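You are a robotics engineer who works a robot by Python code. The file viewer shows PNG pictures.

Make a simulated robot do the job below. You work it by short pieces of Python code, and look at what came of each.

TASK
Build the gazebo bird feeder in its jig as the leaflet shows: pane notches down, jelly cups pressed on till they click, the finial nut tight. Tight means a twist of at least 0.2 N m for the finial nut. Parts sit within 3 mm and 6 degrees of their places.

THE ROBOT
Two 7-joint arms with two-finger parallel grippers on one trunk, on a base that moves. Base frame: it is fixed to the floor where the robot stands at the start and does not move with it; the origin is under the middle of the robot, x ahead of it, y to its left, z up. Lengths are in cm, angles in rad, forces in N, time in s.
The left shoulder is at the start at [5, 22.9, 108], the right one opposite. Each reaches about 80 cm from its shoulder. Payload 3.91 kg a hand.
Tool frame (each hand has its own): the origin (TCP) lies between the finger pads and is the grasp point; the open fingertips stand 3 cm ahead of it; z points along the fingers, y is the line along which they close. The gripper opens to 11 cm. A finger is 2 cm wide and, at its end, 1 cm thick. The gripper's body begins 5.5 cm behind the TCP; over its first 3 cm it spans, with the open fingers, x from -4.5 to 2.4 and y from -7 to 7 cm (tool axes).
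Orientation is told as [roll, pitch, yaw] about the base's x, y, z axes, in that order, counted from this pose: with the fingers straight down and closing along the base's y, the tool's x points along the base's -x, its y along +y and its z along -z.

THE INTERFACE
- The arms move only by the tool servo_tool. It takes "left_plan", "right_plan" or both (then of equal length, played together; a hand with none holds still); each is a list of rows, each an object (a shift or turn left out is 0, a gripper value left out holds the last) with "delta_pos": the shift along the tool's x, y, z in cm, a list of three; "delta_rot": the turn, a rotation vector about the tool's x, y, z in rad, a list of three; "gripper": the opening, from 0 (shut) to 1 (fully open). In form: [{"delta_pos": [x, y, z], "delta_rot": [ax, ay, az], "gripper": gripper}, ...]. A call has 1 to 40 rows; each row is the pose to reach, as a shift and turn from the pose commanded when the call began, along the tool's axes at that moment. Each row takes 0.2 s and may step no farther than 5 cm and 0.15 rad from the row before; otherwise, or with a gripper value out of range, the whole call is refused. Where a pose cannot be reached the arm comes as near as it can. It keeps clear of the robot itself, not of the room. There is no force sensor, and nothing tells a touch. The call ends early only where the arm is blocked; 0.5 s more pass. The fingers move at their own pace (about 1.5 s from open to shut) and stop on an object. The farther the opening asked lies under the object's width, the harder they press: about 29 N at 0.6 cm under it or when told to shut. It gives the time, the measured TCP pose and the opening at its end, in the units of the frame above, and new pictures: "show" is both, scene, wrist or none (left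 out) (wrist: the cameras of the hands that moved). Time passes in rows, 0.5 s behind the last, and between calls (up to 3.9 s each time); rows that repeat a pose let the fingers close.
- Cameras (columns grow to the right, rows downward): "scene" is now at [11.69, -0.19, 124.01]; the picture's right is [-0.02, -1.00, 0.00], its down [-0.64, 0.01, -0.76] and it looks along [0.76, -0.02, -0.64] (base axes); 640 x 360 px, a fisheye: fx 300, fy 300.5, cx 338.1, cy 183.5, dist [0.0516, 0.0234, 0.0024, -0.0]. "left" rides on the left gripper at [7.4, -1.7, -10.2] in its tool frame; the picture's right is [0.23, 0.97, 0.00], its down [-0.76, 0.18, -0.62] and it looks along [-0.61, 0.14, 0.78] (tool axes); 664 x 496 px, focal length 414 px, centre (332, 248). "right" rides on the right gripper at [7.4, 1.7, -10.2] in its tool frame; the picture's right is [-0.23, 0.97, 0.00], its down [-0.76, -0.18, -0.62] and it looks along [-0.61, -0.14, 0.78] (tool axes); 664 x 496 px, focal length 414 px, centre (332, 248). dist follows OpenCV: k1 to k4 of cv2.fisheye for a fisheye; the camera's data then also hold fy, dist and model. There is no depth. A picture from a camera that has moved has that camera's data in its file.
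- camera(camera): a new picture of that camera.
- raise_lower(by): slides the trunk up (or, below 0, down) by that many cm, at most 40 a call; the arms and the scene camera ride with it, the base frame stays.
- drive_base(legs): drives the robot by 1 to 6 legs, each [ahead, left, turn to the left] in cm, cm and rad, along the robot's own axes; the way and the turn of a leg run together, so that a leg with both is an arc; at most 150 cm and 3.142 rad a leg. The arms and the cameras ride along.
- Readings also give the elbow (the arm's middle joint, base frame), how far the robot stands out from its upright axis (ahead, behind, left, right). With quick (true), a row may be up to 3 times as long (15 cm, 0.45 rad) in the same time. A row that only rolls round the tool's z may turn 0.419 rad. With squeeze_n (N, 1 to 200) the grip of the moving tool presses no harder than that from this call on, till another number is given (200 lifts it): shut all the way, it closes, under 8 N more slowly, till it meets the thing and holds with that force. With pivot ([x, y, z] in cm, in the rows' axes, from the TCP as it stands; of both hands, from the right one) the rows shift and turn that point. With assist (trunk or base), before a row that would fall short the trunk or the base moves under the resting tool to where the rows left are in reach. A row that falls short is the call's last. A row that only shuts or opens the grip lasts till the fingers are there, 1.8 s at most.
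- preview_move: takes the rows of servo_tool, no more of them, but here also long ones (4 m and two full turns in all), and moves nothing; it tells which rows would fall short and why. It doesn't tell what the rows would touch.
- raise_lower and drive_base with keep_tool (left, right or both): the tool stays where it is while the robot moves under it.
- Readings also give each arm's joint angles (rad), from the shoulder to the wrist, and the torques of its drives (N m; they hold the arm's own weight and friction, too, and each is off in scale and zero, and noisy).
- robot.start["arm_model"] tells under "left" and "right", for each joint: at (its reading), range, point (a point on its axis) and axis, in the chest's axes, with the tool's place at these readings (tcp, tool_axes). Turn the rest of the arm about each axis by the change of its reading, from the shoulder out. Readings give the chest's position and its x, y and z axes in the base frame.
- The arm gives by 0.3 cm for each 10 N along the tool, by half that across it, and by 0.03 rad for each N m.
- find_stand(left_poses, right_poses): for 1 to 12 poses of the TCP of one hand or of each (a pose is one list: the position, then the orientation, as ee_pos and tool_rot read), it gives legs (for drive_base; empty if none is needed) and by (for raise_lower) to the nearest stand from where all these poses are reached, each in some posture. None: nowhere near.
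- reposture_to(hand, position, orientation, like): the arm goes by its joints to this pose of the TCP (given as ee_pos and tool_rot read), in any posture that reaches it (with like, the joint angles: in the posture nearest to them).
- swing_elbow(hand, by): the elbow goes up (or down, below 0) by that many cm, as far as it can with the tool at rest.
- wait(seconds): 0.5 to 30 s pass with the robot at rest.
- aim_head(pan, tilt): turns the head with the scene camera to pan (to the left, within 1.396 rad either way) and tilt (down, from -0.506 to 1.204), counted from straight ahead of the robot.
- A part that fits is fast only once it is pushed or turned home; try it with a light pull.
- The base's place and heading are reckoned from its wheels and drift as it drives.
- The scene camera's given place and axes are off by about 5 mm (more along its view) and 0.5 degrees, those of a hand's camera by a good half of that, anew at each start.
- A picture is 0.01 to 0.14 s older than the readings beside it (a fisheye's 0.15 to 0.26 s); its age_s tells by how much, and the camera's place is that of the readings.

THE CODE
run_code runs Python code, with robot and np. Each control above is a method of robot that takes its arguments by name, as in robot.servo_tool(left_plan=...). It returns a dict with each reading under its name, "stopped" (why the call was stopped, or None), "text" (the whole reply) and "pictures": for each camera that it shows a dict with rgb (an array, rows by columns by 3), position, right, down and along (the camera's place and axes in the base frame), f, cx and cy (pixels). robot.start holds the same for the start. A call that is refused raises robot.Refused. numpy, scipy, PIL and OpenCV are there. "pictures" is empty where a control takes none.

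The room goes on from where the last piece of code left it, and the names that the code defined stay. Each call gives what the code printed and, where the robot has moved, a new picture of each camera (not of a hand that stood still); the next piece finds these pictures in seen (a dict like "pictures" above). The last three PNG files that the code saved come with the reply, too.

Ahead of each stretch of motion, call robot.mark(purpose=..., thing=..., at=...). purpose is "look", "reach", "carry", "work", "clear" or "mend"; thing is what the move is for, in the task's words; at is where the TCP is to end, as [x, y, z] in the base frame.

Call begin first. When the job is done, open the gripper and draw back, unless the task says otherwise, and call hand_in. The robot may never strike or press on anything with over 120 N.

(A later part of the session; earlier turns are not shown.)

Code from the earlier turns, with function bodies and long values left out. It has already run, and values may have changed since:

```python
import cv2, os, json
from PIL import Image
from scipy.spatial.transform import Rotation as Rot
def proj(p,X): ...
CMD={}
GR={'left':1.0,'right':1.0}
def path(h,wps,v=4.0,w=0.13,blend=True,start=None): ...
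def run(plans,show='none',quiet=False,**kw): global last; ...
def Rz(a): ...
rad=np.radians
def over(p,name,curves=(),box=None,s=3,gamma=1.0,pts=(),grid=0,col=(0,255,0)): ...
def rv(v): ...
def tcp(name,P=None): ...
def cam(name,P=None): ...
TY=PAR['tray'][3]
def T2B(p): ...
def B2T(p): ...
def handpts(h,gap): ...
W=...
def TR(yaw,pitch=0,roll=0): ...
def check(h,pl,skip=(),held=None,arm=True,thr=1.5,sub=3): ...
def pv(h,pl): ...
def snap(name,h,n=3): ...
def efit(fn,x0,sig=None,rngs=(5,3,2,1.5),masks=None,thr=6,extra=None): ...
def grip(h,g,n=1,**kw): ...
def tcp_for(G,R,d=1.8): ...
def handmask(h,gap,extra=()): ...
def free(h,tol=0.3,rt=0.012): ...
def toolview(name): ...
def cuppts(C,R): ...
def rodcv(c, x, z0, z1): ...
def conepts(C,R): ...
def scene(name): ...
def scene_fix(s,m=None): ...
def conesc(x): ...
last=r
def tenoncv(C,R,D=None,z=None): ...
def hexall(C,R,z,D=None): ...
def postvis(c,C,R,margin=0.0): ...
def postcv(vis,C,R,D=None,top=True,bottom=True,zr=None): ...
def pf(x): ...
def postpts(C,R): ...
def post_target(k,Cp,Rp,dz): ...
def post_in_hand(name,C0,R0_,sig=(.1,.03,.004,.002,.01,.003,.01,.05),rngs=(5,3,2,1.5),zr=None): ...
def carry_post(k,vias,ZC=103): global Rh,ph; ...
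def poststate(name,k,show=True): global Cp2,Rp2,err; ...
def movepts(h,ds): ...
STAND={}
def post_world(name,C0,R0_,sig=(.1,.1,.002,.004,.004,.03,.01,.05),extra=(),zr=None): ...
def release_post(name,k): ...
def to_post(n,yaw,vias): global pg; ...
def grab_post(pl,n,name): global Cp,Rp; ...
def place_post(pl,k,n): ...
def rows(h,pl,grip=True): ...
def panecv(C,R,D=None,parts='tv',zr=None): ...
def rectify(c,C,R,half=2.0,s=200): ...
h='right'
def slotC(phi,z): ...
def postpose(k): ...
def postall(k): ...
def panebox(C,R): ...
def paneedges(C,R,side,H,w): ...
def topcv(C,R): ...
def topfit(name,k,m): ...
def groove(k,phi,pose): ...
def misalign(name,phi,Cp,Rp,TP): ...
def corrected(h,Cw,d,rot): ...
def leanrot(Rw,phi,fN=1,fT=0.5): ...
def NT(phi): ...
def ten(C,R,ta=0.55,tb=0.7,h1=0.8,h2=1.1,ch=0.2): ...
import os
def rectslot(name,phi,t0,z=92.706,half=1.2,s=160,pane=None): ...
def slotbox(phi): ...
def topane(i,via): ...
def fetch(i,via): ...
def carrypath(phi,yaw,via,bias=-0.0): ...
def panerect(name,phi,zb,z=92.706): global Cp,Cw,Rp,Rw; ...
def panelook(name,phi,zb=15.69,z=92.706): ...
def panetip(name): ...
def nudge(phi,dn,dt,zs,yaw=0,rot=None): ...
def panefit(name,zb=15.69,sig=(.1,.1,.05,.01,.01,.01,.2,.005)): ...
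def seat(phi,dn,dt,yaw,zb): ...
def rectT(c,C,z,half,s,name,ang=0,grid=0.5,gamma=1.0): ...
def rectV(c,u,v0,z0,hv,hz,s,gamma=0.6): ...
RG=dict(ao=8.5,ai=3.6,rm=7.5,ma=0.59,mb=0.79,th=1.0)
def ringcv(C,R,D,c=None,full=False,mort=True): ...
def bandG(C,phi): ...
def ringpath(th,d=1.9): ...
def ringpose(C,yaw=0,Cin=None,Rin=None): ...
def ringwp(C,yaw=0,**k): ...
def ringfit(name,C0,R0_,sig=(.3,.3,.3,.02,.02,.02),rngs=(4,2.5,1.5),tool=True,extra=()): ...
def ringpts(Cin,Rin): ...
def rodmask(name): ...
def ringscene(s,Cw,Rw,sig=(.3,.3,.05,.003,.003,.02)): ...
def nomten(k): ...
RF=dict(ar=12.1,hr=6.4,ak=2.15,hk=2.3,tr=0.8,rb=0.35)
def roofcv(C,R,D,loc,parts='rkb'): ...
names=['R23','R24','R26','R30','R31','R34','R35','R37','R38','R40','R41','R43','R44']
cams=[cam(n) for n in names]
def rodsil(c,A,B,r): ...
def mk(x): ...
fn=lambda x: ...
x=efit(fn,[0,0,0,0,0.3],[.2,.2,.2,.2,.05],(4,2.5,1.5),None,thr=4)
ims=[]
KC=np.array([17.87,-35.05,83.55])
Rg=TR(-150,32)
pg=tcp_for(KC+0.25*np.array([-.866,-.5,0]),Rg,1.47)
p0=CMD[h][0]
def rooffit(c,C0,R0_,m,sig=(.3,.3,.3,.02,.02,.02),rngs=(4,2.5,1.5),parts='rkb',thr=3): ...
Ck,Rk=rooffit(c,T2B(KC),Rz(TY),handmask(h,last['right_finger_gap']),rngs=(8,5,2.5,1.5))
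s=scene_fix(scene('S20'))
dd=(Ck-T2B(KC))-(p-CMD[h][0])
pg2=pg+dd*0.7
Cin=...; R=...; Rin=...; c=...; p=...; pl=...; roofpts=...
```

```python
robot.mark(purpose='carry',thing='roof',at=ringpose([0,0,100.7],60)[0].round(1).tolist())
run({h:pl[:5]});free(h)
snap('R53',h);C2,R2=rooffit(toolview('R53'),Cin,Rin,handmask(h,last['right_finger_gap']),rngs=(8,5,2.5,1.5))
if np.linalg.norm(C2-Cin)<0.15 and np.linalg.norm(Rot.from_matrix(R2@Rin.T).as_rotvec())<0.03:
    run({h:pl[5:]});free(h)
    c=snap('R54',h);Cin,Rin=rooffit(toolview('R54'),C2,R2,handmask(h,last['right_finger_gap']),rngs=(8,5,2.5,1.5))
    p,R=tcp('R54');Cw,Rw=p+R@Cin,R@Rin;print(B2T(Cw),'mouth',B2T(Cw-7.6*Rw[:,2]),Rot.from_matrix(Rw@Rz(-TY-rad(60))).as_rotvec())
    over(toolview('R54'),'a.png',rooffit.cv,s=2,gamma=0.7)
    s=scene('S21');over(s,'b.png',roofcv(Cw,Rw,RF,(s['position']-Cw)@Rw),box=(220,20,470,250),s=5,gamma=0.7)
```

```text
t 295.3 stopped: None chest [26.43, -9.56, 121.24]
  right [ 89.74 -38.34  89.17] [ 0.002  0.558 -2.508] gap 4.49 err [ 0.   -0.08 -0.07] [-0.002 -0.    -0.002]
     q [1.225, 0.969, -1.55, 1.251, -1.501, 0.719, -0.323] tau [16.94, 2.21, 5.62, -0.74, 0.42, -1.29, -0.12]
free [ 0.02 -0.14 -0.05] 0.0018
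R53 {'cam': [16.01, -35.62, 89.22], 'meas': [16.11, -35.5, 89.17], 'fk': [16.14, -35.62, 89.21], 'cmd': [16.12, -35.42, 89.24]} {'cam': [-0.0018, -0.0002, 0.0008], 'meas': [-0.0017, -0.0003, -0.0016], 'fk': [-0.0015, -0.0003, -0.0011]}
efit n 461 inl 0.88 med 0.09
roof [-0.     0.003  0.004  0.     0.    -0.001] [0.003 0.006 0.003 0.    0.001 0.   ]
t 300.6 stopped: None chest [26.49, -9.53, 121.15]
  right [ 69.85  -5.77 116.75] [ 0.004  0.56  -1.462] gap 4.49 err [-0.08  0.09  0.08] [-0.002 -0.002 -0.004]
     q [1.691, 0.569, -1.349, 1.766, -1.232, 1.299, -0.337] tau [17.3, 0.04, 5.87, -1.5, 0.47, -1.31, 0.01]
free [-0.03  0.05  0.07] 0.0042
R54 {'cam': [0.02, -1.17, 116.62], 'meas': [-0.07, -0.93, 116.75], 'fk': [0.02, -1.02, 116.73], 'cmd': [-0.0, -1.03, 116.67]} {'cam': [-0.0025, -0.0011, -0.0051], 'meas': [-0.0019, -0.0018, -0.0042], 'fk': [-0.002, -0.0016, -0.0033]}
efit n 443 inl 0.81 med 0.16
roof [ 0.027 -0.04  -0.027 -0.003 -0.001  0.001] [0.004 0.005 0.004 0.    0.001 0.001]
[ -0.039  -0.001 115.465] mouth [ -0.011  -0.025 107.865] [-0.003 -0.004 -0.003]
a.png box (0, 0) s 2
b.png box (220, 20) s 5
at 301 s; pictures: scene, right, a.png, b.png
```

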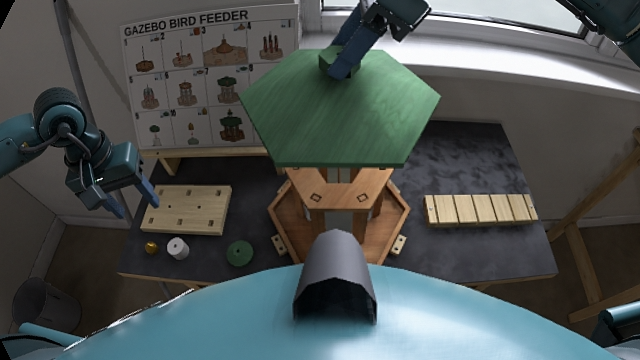

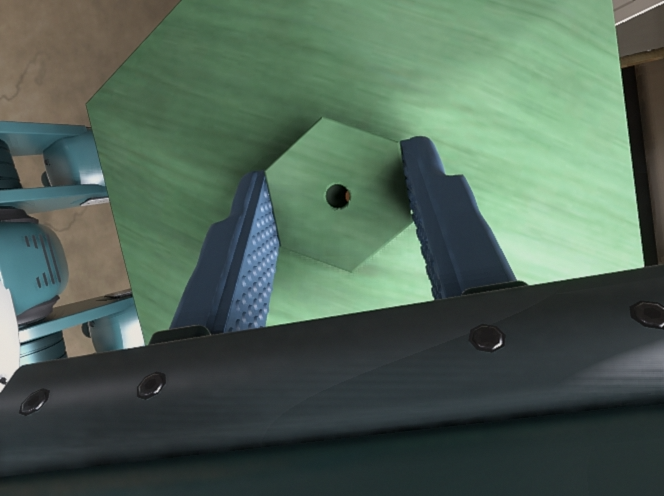

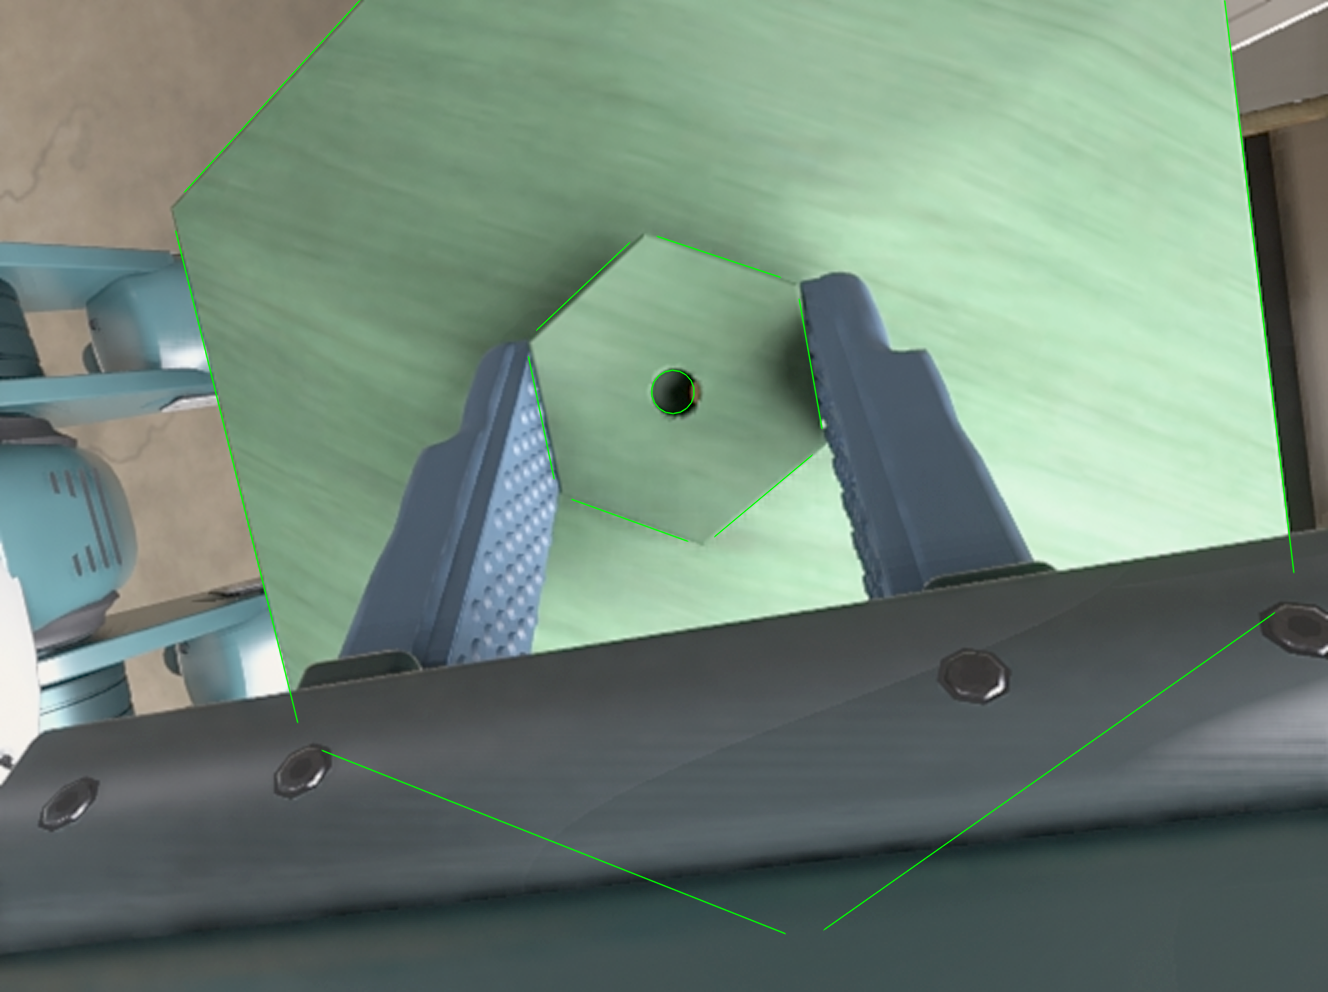

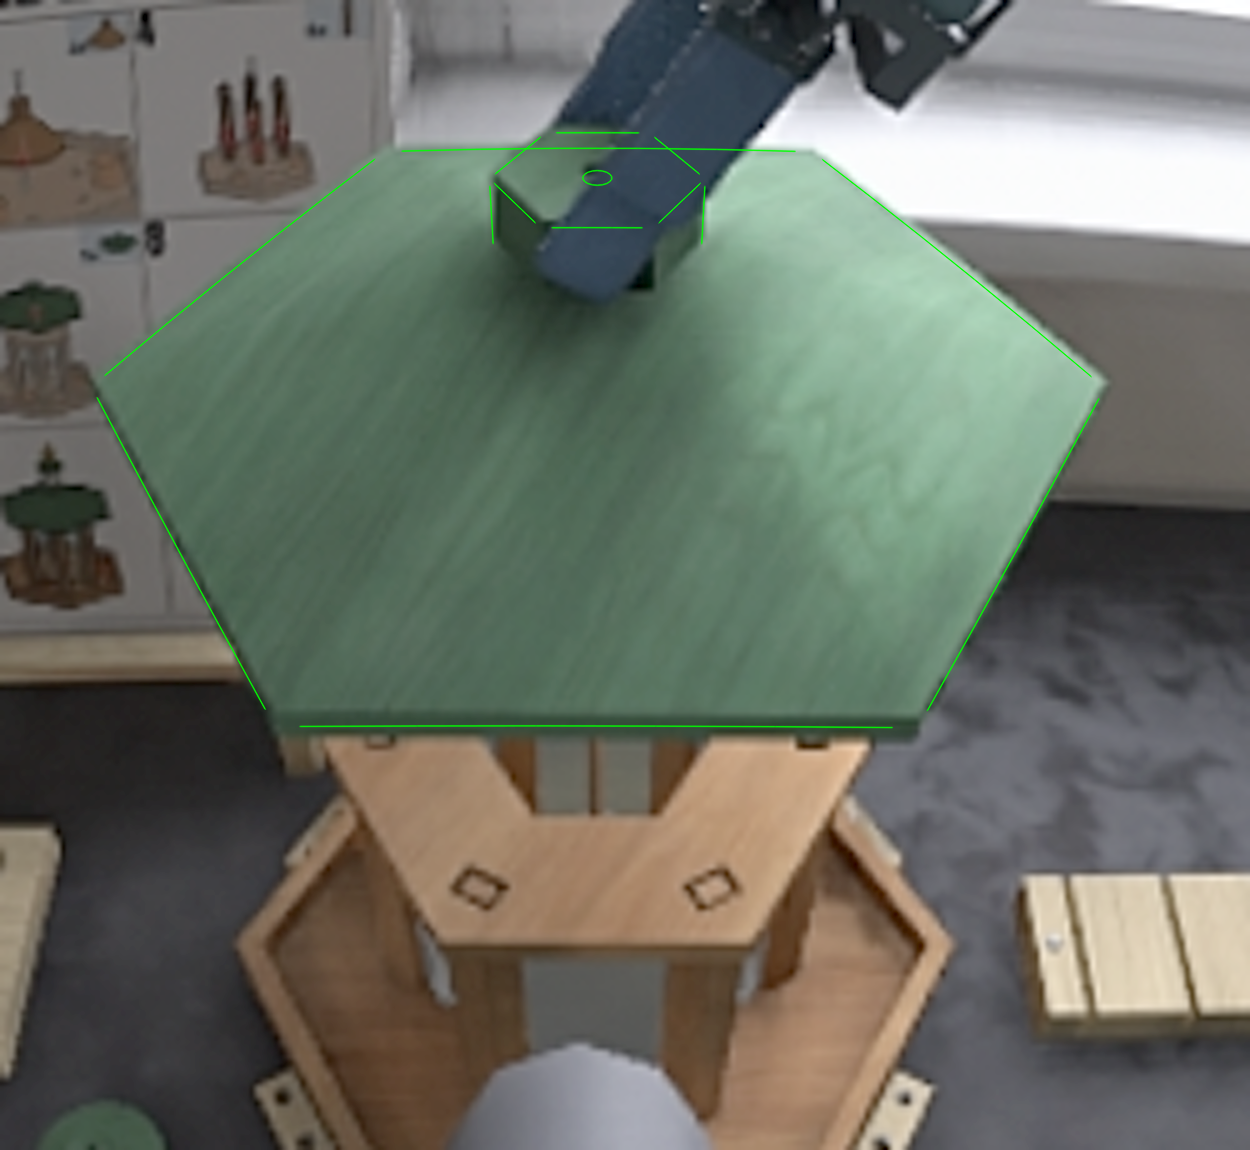

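```python
def scenemask(s,extra=()):
    m=np.zeros((360,640),np.uint8)
    for hh in('left','right'):
        p,R=CMD[hh]
        for k,X in handpts(hh,last[hh+'_finger_gap']).items():
            uv=proj(s,X@R.T+p).astype(np.int32);cv2.fillConvexPoly(m,cv2.convexHull(uv),1)
    for X in extra: cv2.fillConvexPoly(m,cv2.convexHull(proj(s,X).astype(np.int32)),1)
    return cv2.dilate(m,np.ones((3,3),np.uint8))
RS=(T2B([0,0,93.86]),Rz(TY))
def sfix(s,extra=()):
    return scene_fix(s,scenemask(s,list(extra)+[ringpts(*RS)]))
C3,R3=rooffit(toolview('R54'),C2,R2,handmask(h,4.49),rngs=(2,1.5),parts='r',sig=(.02,.02,.02,.003,.003,.003))
Cin,Rin=C3,R3
p,R=tcp('R54');Cw,Rw=p+R@Cin,R@Rin;print('hand:',B2T(Cw),'mouth',B2T(Cw-7.6*Rw[:,2]),Rot.from_matrix(Rw@Rz(-TY-rad(60))).as_rotvec())
s=sfix(cam('S21'),[roofpts(Cw,Rw)]);m=scenemask(s)
for sig in[(.3,.3,.3,.02,.02,.02),(.3,.3,.06,.002,.002,.01)]:
    Cs,Rs=rooffit(s,Cw,Rw,m,sig=sig,rngs=(3,2,1.2),parts='rku');print('scene:',B2T(Cs),'mouth',B2T(Cs-7.6*Rs[:,2]),Rot.from_matrix(Rs@Rz(-TY-rad(60))).as_rotvec())
over(s,'a.png',rooffit.cv+rodsil(s,T2B([0,0,80]),T2B([0,0,92]),0.29)+ringcv(*RS,RG),box=(230,30,450,220),s=6,gamma=0.7)
s0=sfix(cam('S20'));x=efit(lambda x:[(s0,rodsil(s0,T2B([0,x[1],96]),T2B([0,x[0],106.5]),x[2]))],[0,0,0.29],[.3,.3,.1],(2,1.2),None,thr=3);print('rod in scene',x)
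print(ringscene(s0,*RS)[0]-RS[0])
```

```text
efit n 306 inl 0.92 med 0.10
roof [ 0.02   0.003 -0.028  0.     0.001  0.002] [0.011 0.018 0.007 0.001 0.001 0.001]
hand: [  0.004  -0.008 115.462] mouth [  0.008  -0.031 107.862] [-0.003 -0.001 -0.003]
efit n 160 inl 0.95 med 0.15
scene fix [-0.045 -0.022 -0.219  0.    -0.    -0.   ]
efit n 274 inl 0.93 med 0.19
roof [-0.146  0.014  0.157  0.01   0.006 -0.005] [0.026 0.015 0.029 0.002 0.002 0.002]
scene: [ -0.14    0.022 115.618] mouth [ -0.226  -0.004 108.019] [-0.005  0.011 -0.009]
efit n 274 inl 0.93 med 0.19
roof [-0.143  0.013  0.153  0.01   0.006 -0.005] [0.026 0.015 0.029 0.002 0.002 0.002]
scene: [ -0.137   0.021 115.615] mouth [ -0.22   -0.004 108.015] [-0.005  0.011 -0.008]
a.png box (230, 30) s 6
efit n 158 inl 0.96 med 0.15
scene fix [-0.051 -0.028 -0.25   0.    -0.    -0.   ]
efit n 48 inl 0.71 med 0.23
rod in scene [-0.107 -0.085  0.29 ]
efit n 287 inl 0.87 med 0.15
scene shift [ 0.065 -0.042 -0.127 -0.    -0.005 -0.002] [0.051 0.011 0.068 0.002 0.004 0.003]
[ 0.069 -0.034 -0.127]
at 301 s; pictures: a.png
```

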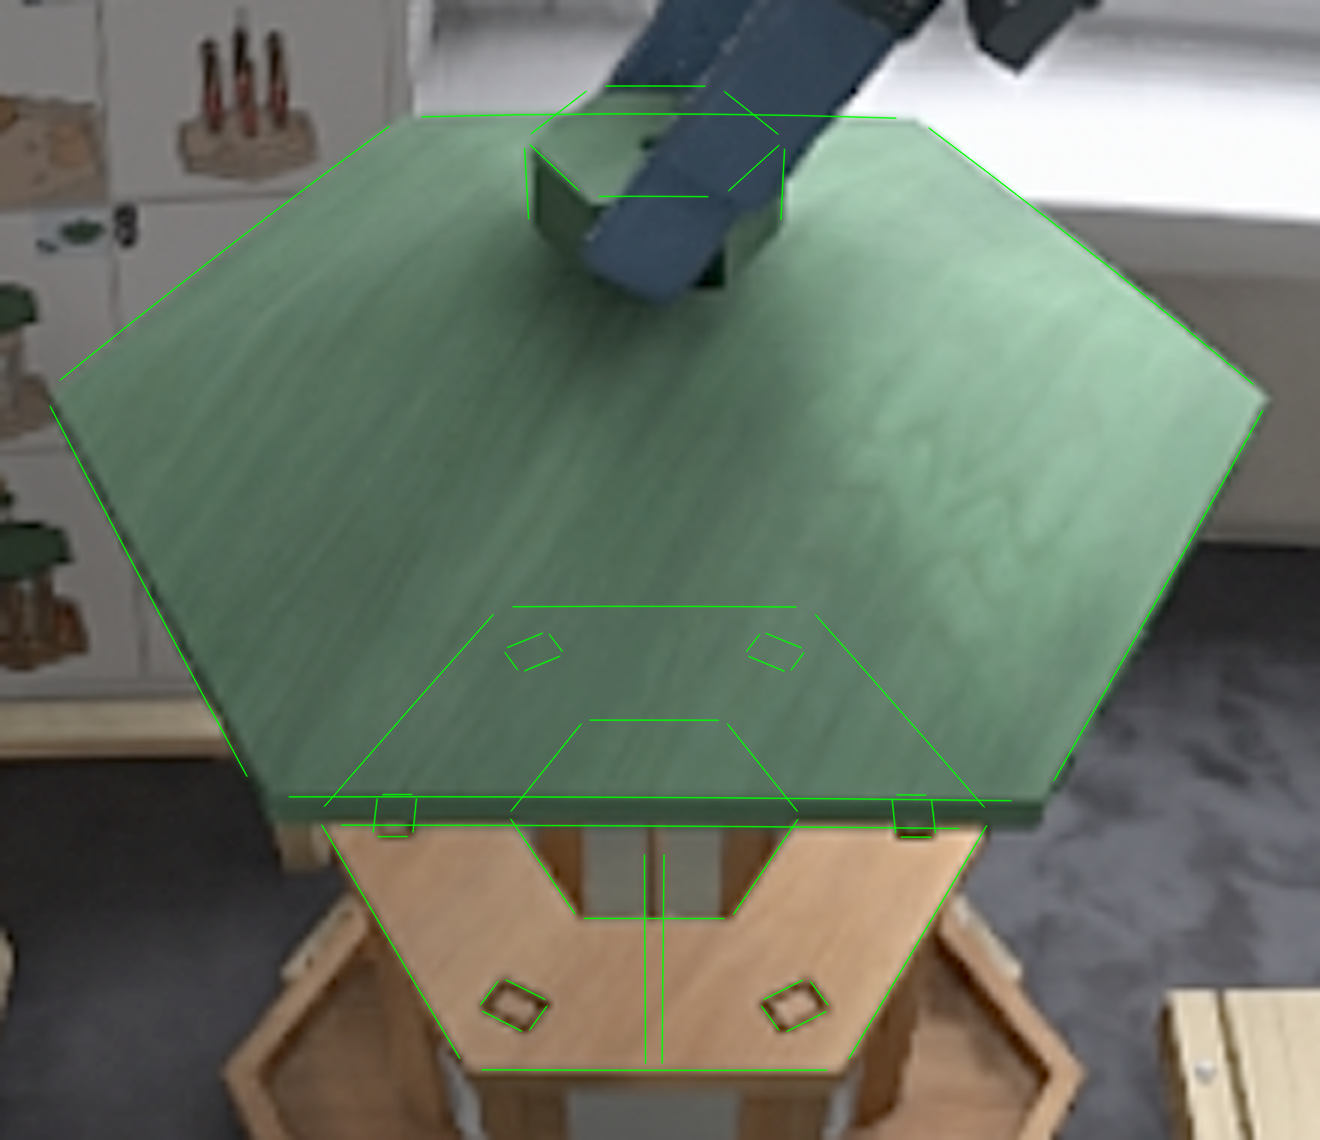

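```python
def roofsil(C,R,loc):
    D=RF;P=lambda r,a,z=0:C+R@[r*np.cos(rad(a)),r*np.sin(rad(a)),z];k3=1/np.cos(np.pi/6);o=[]
    seg=lambda A,B,a=.06,n=6:np.linspace(A+(B-A)*a,A+(B-A)*(1-a),n)
    for k in range(6):
        v=loc@[np.cos(rad(60*k)),np.sin(rad(60*k)),0]
        for z in([-D['hr']] if v<D['ar'] else [-D['hr']-D['tr']]+([-D['hr']] if v>D['ar']+12 else [])):
            if k==0: o+=[seg(P(14,-30,z),P(14,30,z),.03)[:2],seg(P(14,-30,z),P(14,30,z),.03)[-2:]]
            else: o.append(seg(P(14,60*k-30,z),P(14,60*k+30,z),.04))
    o+=[seg(P(2.6,a),P(2.6,a,-2.1),.1) for a in(90,270)]+[seg(P(2.6,90),P(2.6,150),.1),seg(P(2.6,90,-2.1),P(2.6,150,-2.1),.1)]
    return o
def roofscene(s,Cw,Rw,sig):
    m=scenemask(s);loc=(s['position']-Cw)@Rw;mk=lambda x:(Cw+Rz(TY)@x[:3],rv(Rz(TY)@x[3:6])@Rw)
    fn=lambda x:[(s,roofsil(*mk(x),loc))]
    x=efit(fn,np.zeros(6),sig,(2.5,1.5,1.0),[m],thr=3);roofscene.cv=fn(x)[0][1];C,R=mk(x)
    print('scene',x.round(3),efit.sd.round(3),'mouth',B2T(C-7.6*R[:,2]).round(3));return C,R
for sig in[(.3,.3,.3,.02,.02,.02),(.3,.3,.01,.0003,.0003,.01)]: Cs,Rs=roofscene(s,Cw,Rw,sig)
over(s,'a.png',roofscene.cv,box=(230,30,450,180),s=6,gamma=0.7)
over(toolview('R54'),'b.png',[],box=(315,175,360,220),s=14,gamma=0.5)
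```

```text
efit n 240 inl 0.97 med 0.19
scene [ 0.107  0.065 -0.096 -0.004  0.    -0.008] [0.026 0.018 0.03  0.002 0.002 0.002] mouth [  0.113   0.003 107.766]
efit n 242 inl 0.97 med 0.19
scene [ 0.102  0.041 -0.088 -0.     0.    -0.005] [0.023 0.012 0.028 0.    0.    0.002] mouth [  0.11    0.01  107.774]
a.png box (230, 30) s 6
b.png box (315, 175) s 14
at 301 s; pictures: a.png, b.png
```

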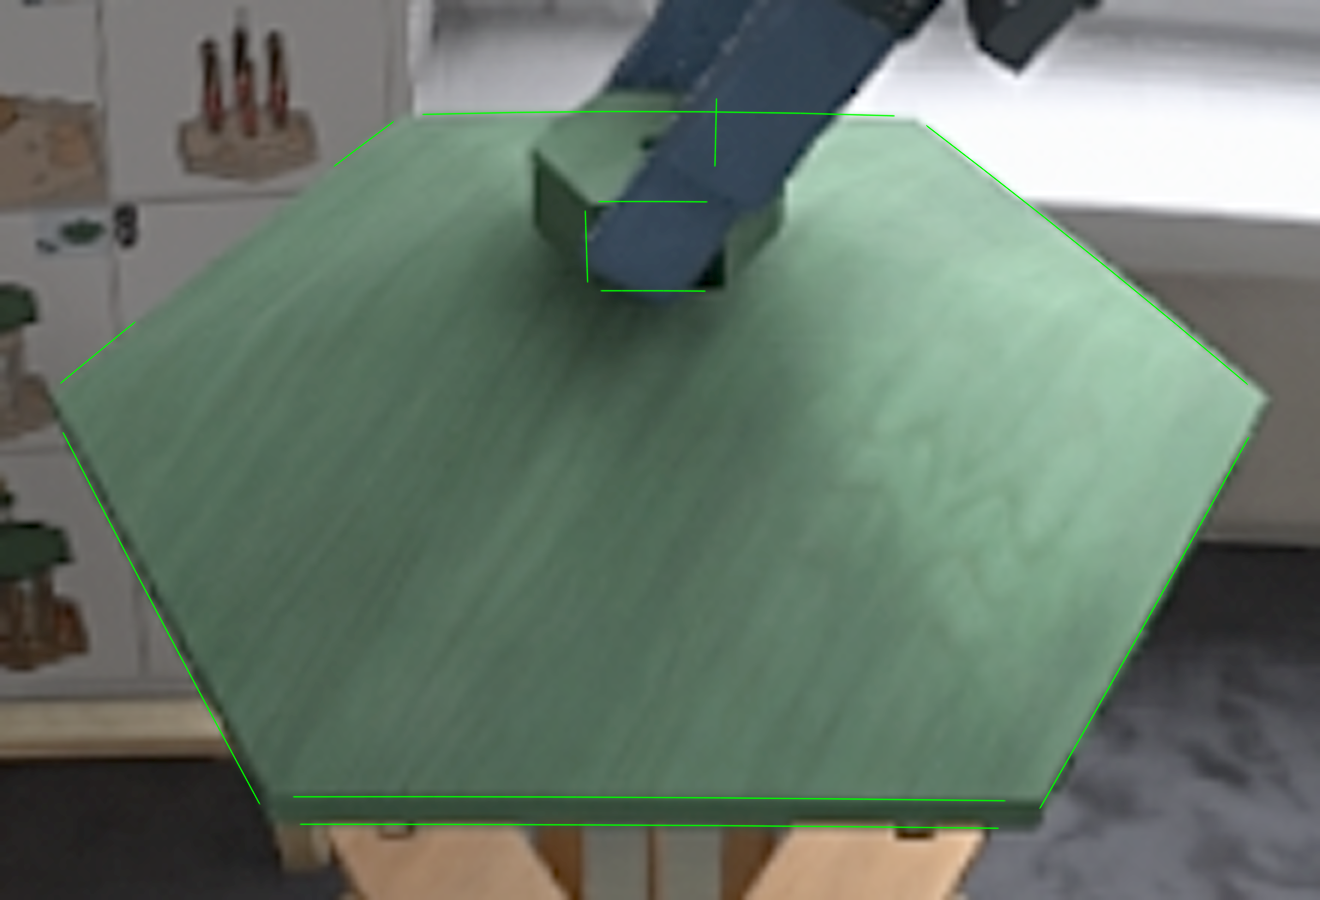

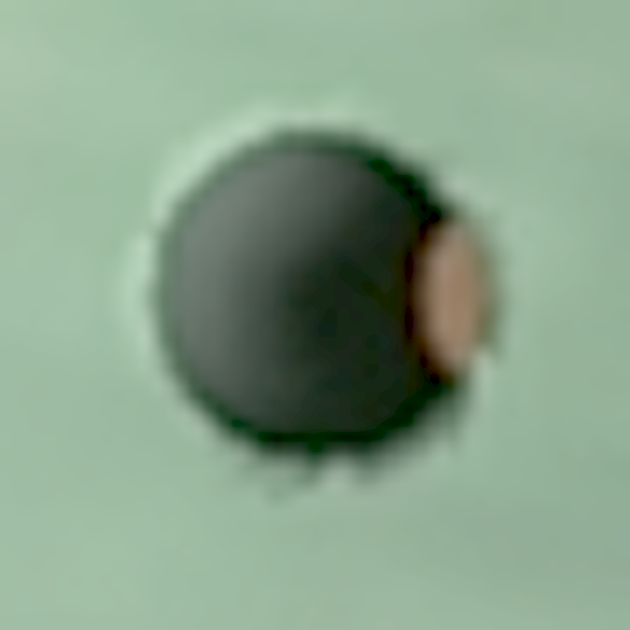

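```python
M=Cw-7.6*Rw[:,2]
pn,Rn=corrected(h,M,Rz(TY)@[0.0,0.02,0],Rz(TY)@[0.003,0,0.005])
t0=last['right_joint torques'][0]
run({h:[(pn+[0,0,-z],Rn,0.) for z in(0.4,0.75,1.0,1.25,1.45)]})
ok=free(h,0.25) and last['right_joint torques'][0]>t0-1.5
if ok:
    run({h:[(pn+[0,0,-z],Rn,0.) for z in(1.8,2.2,2.6,3.0,3.4)]})
    ok=free(h,0.25) and last['right_joint torques'][0]>t0-1.5
c=snap('R55',h);C3,R3=rooffit(toolview('R55'),Cin,Rin,handmask(h,4.49),rngs=(5,2.5,1.5),parts='r',sig=(.02,.02,.02,.01,.01,.01))
over(toolview('R55'),'b.png',[],box=(315,175,360,220),s=14,gamma=0.5);print(ok)
```

```text
t 301.9 stopped: None chest [26.49, -9.53, 121.15]
  right [ 69.89  -5.8  115.24] [ 0.005  0.567 -1.454] gap 4.49 err [-0.04  0.06  0.02] [ 0.002 -0.002 -0.002]
     q [1.66, 0.579, -1.36, 1.782, -1.251, 1.272, -0.353] tau [16.49, 0.56, 5.69, -1.62, 0.48, -1.3, 0.0]
free [-0.01  0.04  0.02] 0.0025
t 303.2 stopped: None chest [26.49, -9.54, 121.15]
  right [ 69.93  -5.93 113.38] [ 0.005  0.567 -1.454] gap 4.49 err [-0.   -0.07  0.11] [ 0.002 -0.002 -0.002]
     q [1.625, 0.59, -1.379, 1.801, -1.283, 1.243, -0.36] tau [16.63, -0.12, 5.82, -1.76, 0.66, -1.24, -0.13]
free [ 0.03 -0.09  0.04] 0.0007
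R55 {'cam': [0.09, -1.19, 113.27], 'meas': [-0.01, -1.1, 113.38], 'fk': [0.05, -1.15, 113.23], 'cmd': [0.0, -1.04, 113.27]} {'cam': [0.0018, -0.0025, -0.0027], 'meas': [0.0022, -0.0021, -0.0018], 'fk': [0.0007, -0.0001, 0.0]}
efit n 306 inl 0.89 med 0.12
roof [ 0.009  0.003  0.001 -0.     0.001 -0.001] [0.011 0.02  0.007 0.001 0.001 0.001]
b.png box (315, 175) s 14
True
at 303 s; pictures: scene, right, b.png
```

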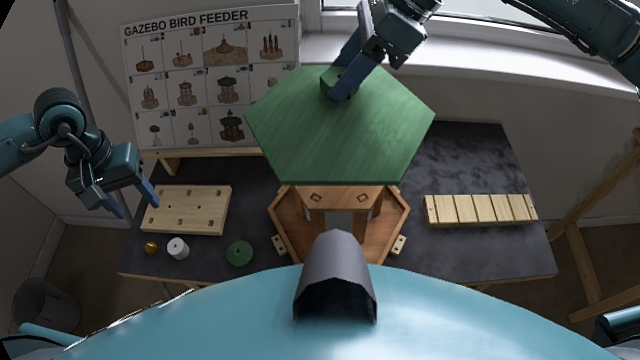

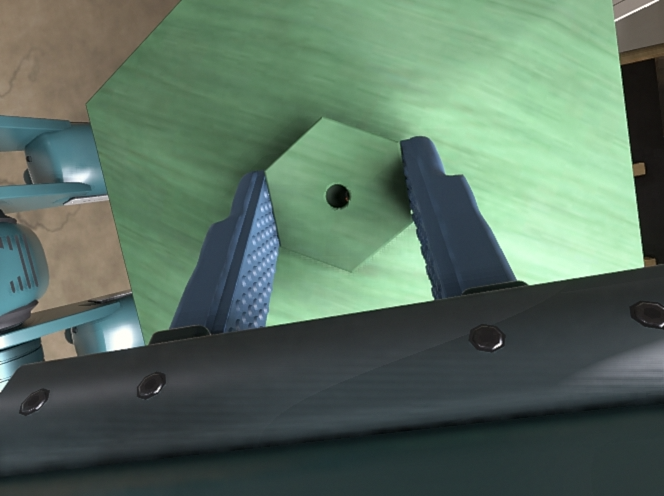

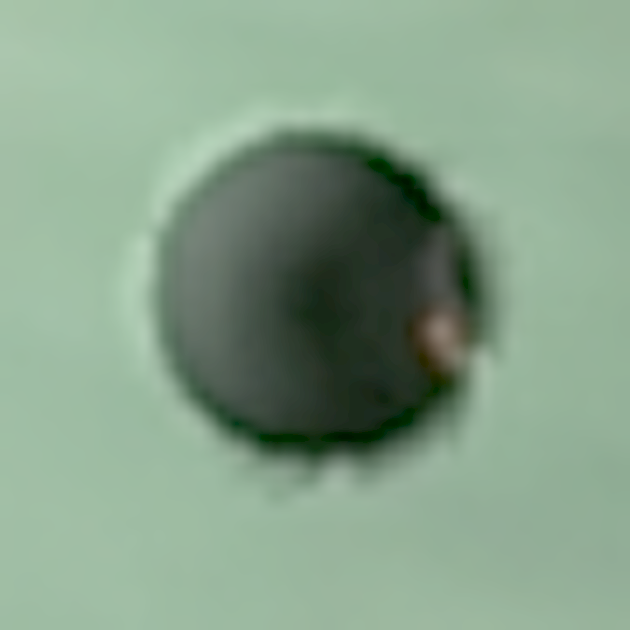

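```python
p,R=CMD[h];p=p+Rz(TY)@[0,0.05,0]
run({h:[(p+[0,0,-z],R,0.) for z in(0.4,0.9,1.5,2.3,3.2,4.2,5.2,6.2,7.2,8.2,9.1,9.7,10.0)]});free(h)
c=snap('R56',h);Cin,Rin=rooffit(toolview('R56'),C3,R3,handmask(h,4.49),rngs=(5,2.5,1.5),parts='r',sig=(.02,.02,.02,.01,.01,.01))
p,R=tcp('R56');Cw,Rw=p+R@Cin,R@Rin;print('hand:',B2T(Cw),'mouth',B2T(Cw-7.6*Rw[:,2]),Rot.from_matrix(Rw@Rz(-TY-rad(60))).as_rotvec())
s=sfix(scene('S22'),[roofpts(Cw,Rw)]);Cs,Rs=roofscene(s,Cw,Rw,(.3,.3,.3,.02,.02,.02));print(Rot.from_matrix(Rs@Rz(-TY-rad(60))).as_rotvec())
over(toolview('R56'),'b.png',[],box=(250,100,420,290),s=5,gamma=0.7)
```

```text
t 306.2 stopped: None chest [26.43, -9.42, 121.32]
  right [ 69.86  -5.83 103.29] [ 0.005  0.567 -1.454] gap 4.49 err [-0.07 -0.02  0.02] [ 0.002 -0.002 -0.002]
     q [1.454, 0.607, -1.491, 1.834, -1.452, 1.079, -0.4] tau [16.46, 0.44, 5.84, -0.27, 0.55, -1.27, 0.01]
free [-0.05  0.04  0.01] 0.0007
R56 {'cam': [-0.03, -1.01, 103.36], 'meas': [-0.06, -1.0, 103.29], 'fk': [-0.02, -0.88, 103.26], 'cmd': [0.0, -0.99, 103.27]} {'cam': [0.0016, -0.0014, 0.0002], 'meas': [0.0022, -0.0021, -0.0018], 'fk': [0.0006, -0.0001, -0.0003]}
efit n 306 inl 0.95 med 0.18
roof [ 0.004 -0.164 -0.005 -0.013 -0.002 -0.003] [0.014 0.05  0.009 0.003 0.002 0.001]
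hand: [ -0.198   0.086 102.079] mouth [-0.101  0.066 94.479] [-0.001 -0.013  0.002]
efit n 107 inl 0.96 med 0.14
scene fix [-0.046 -0.034 -0.208  0.    -0.    -0.   ]
efit n 193 inl 0.96 med 0.23
scene [ 0.337 -0.087 -0.274  0.004 -0.001  0.009] [0.033 0.037 0.067 0.004 0.003 0.003] mouth [ 0.241  0.008 94.205]
[ 0.003 -0.013  0.011]
b.png box (250, 100) s 5
at 306 s; pictures: scene, right, b.png
```

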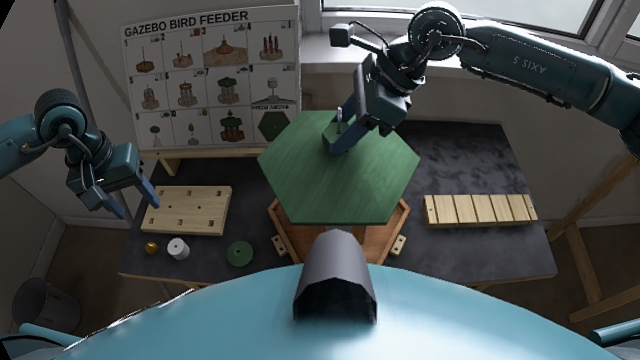

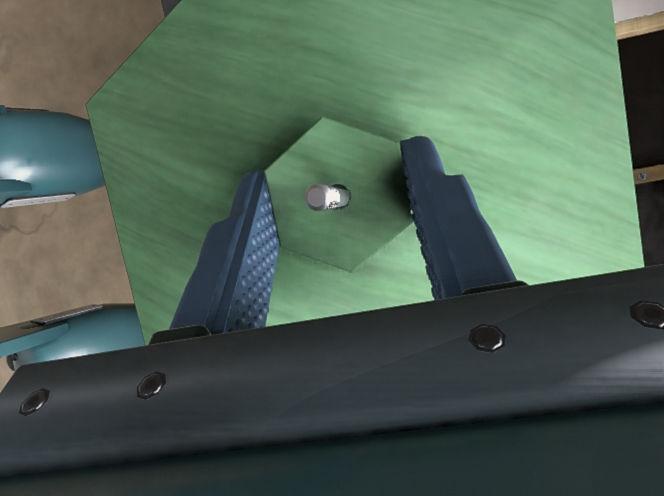

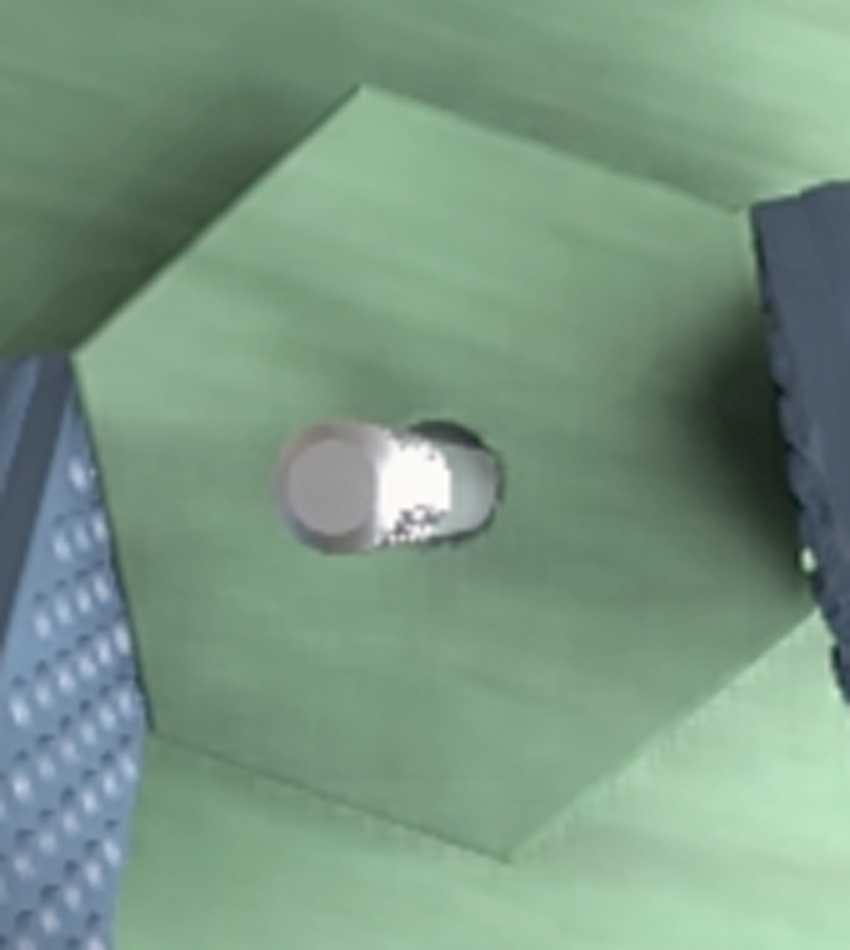

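```python
Cin,Rin=C3,R3
p,R=CMD[h];p=p+Rz(TY)@[0.02,-0.03,0];t0=last['right_joint torques'][0]
run({h:[(p+[0,0,-z],R,0.) for z in(0.3,0.6,0.8,1.0)]})
ok=free(h,0.25) and last['right_joint torques'][0]>t0-1.5
if ok:
    run({h:[(p+[0,0,-z],R,0.) for z in(1.25,1.45,1.65)]});free(h)
c=snap('R57',h);p,R=tcp('R57');Cw,Rw=p+R@Cin,R@Rin;print('hand:',B2T(Cw),Rot.from_matrix(Rw@Rz(-TY-rad(60))).as_rotvec())
over(toolview('R57'),'a.png',roofcv(Cin,Rin,RF,(toolview('R57')['position']-Cin)@Rin),box=(60,0,664,350),s=2,gamma=0.7)
```

```text
t 307.3 stopped: None chest [26.42, -9.42, 121.32]
  right [ 70.06  -5.9  102.47] [ 0.005  0.567 -1.454] gap 4.49 err [ 0.11 -0.06  0.2 ] [ 0.002 -0.002 -0.002]
     q [1.436, 0.607, -1.499, 1.829, -1.466, 1.065, -0.408] tau [16.46, -0.23, 5.9, -0.62, 0.47, -1.33, -0.1]
free [0.05 0.02 0.12] 0.0021
t 308.2 stopped: None chest [26.27, -9.53, 121.23]
  right [ 69.85  -5.85 101.95] [ 0.001  0.564 -1.455] gap 4.49 err [-0.1  -0.01  0.33] [-0.001  0.001 -0.001]
     q [1.429, 0.606, -1.503, 1.824, -1.471, 1.061, -0.412] tau [13.6, 0.84, 4.49, -0.33, 0.07, -0.54, -0.12]
free [-0.08 -0.02  0.27] 0.0025
R57 {'cam': [0.08, -1.0, 101.95], 'meas': [-0.08, -1.01, 101.95], 'fk': [-0.04, -1.04, 101.81], 'cmd': [0.02, -1.02, 101.62]} {'cam': [-0.0014, -0.0013, -0.0028], 'meas': [-0.0012, 0.0009, -0.0006], 'fk': [-0.0003, 0.0014, -0.002]}
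hand: [ -0.004   0.026 100.673] [-0.     0.002  0.004]
a.png box (60, 0) s 2
at 308 s; pictures: scene, right, a.png
```

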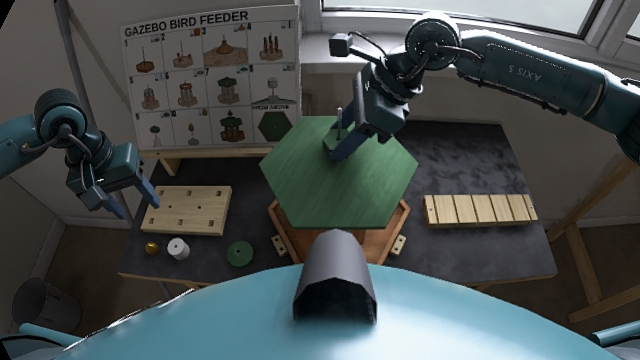

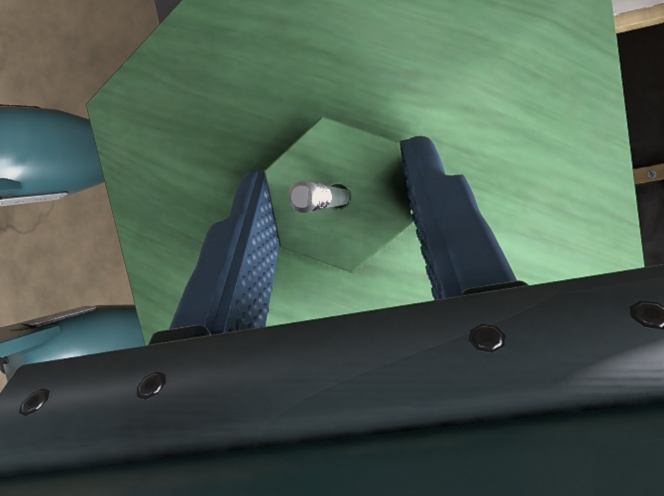

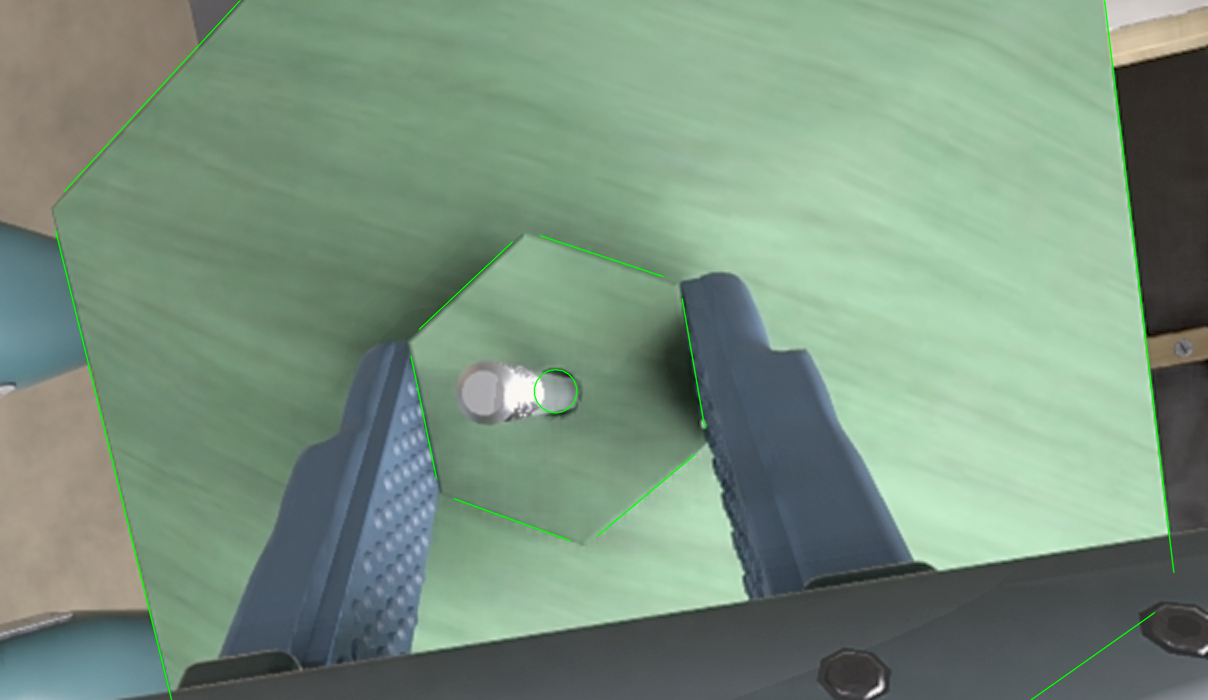

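```python
cl=snap('L41','left')
over(cl,'a.png',[],s=2)
over(cam('R38'),'b.png',[],box=(185,240,265,320),s=10,gamma=0.7,grid=10)
over(cam('R42'),'c.png',[],box=(15,30,145,150),s=7,gamma=0.7,grid=10)
```

```text
L41 {'cam': [-9.17, 35.09, 97.25], 'meas': [-9.48, 35.01, 97.08], 'fk': [-9.43, 35.05, 96.99], 'cmd': [-9.4, 35.1, 97.0]} {'cam': [0.0023, 0.0023, -0.0021], 'meas': [0.0027, 0.0036, -0.0025], 'fk': [0.0029, 0.0022, -0.0021]}
a.png box (0, 0) s 2
b.png box (185, 240) s 10
c.png box (15, 30) s 7
at 308 s; pictures: a.png, b.png, c.png
```

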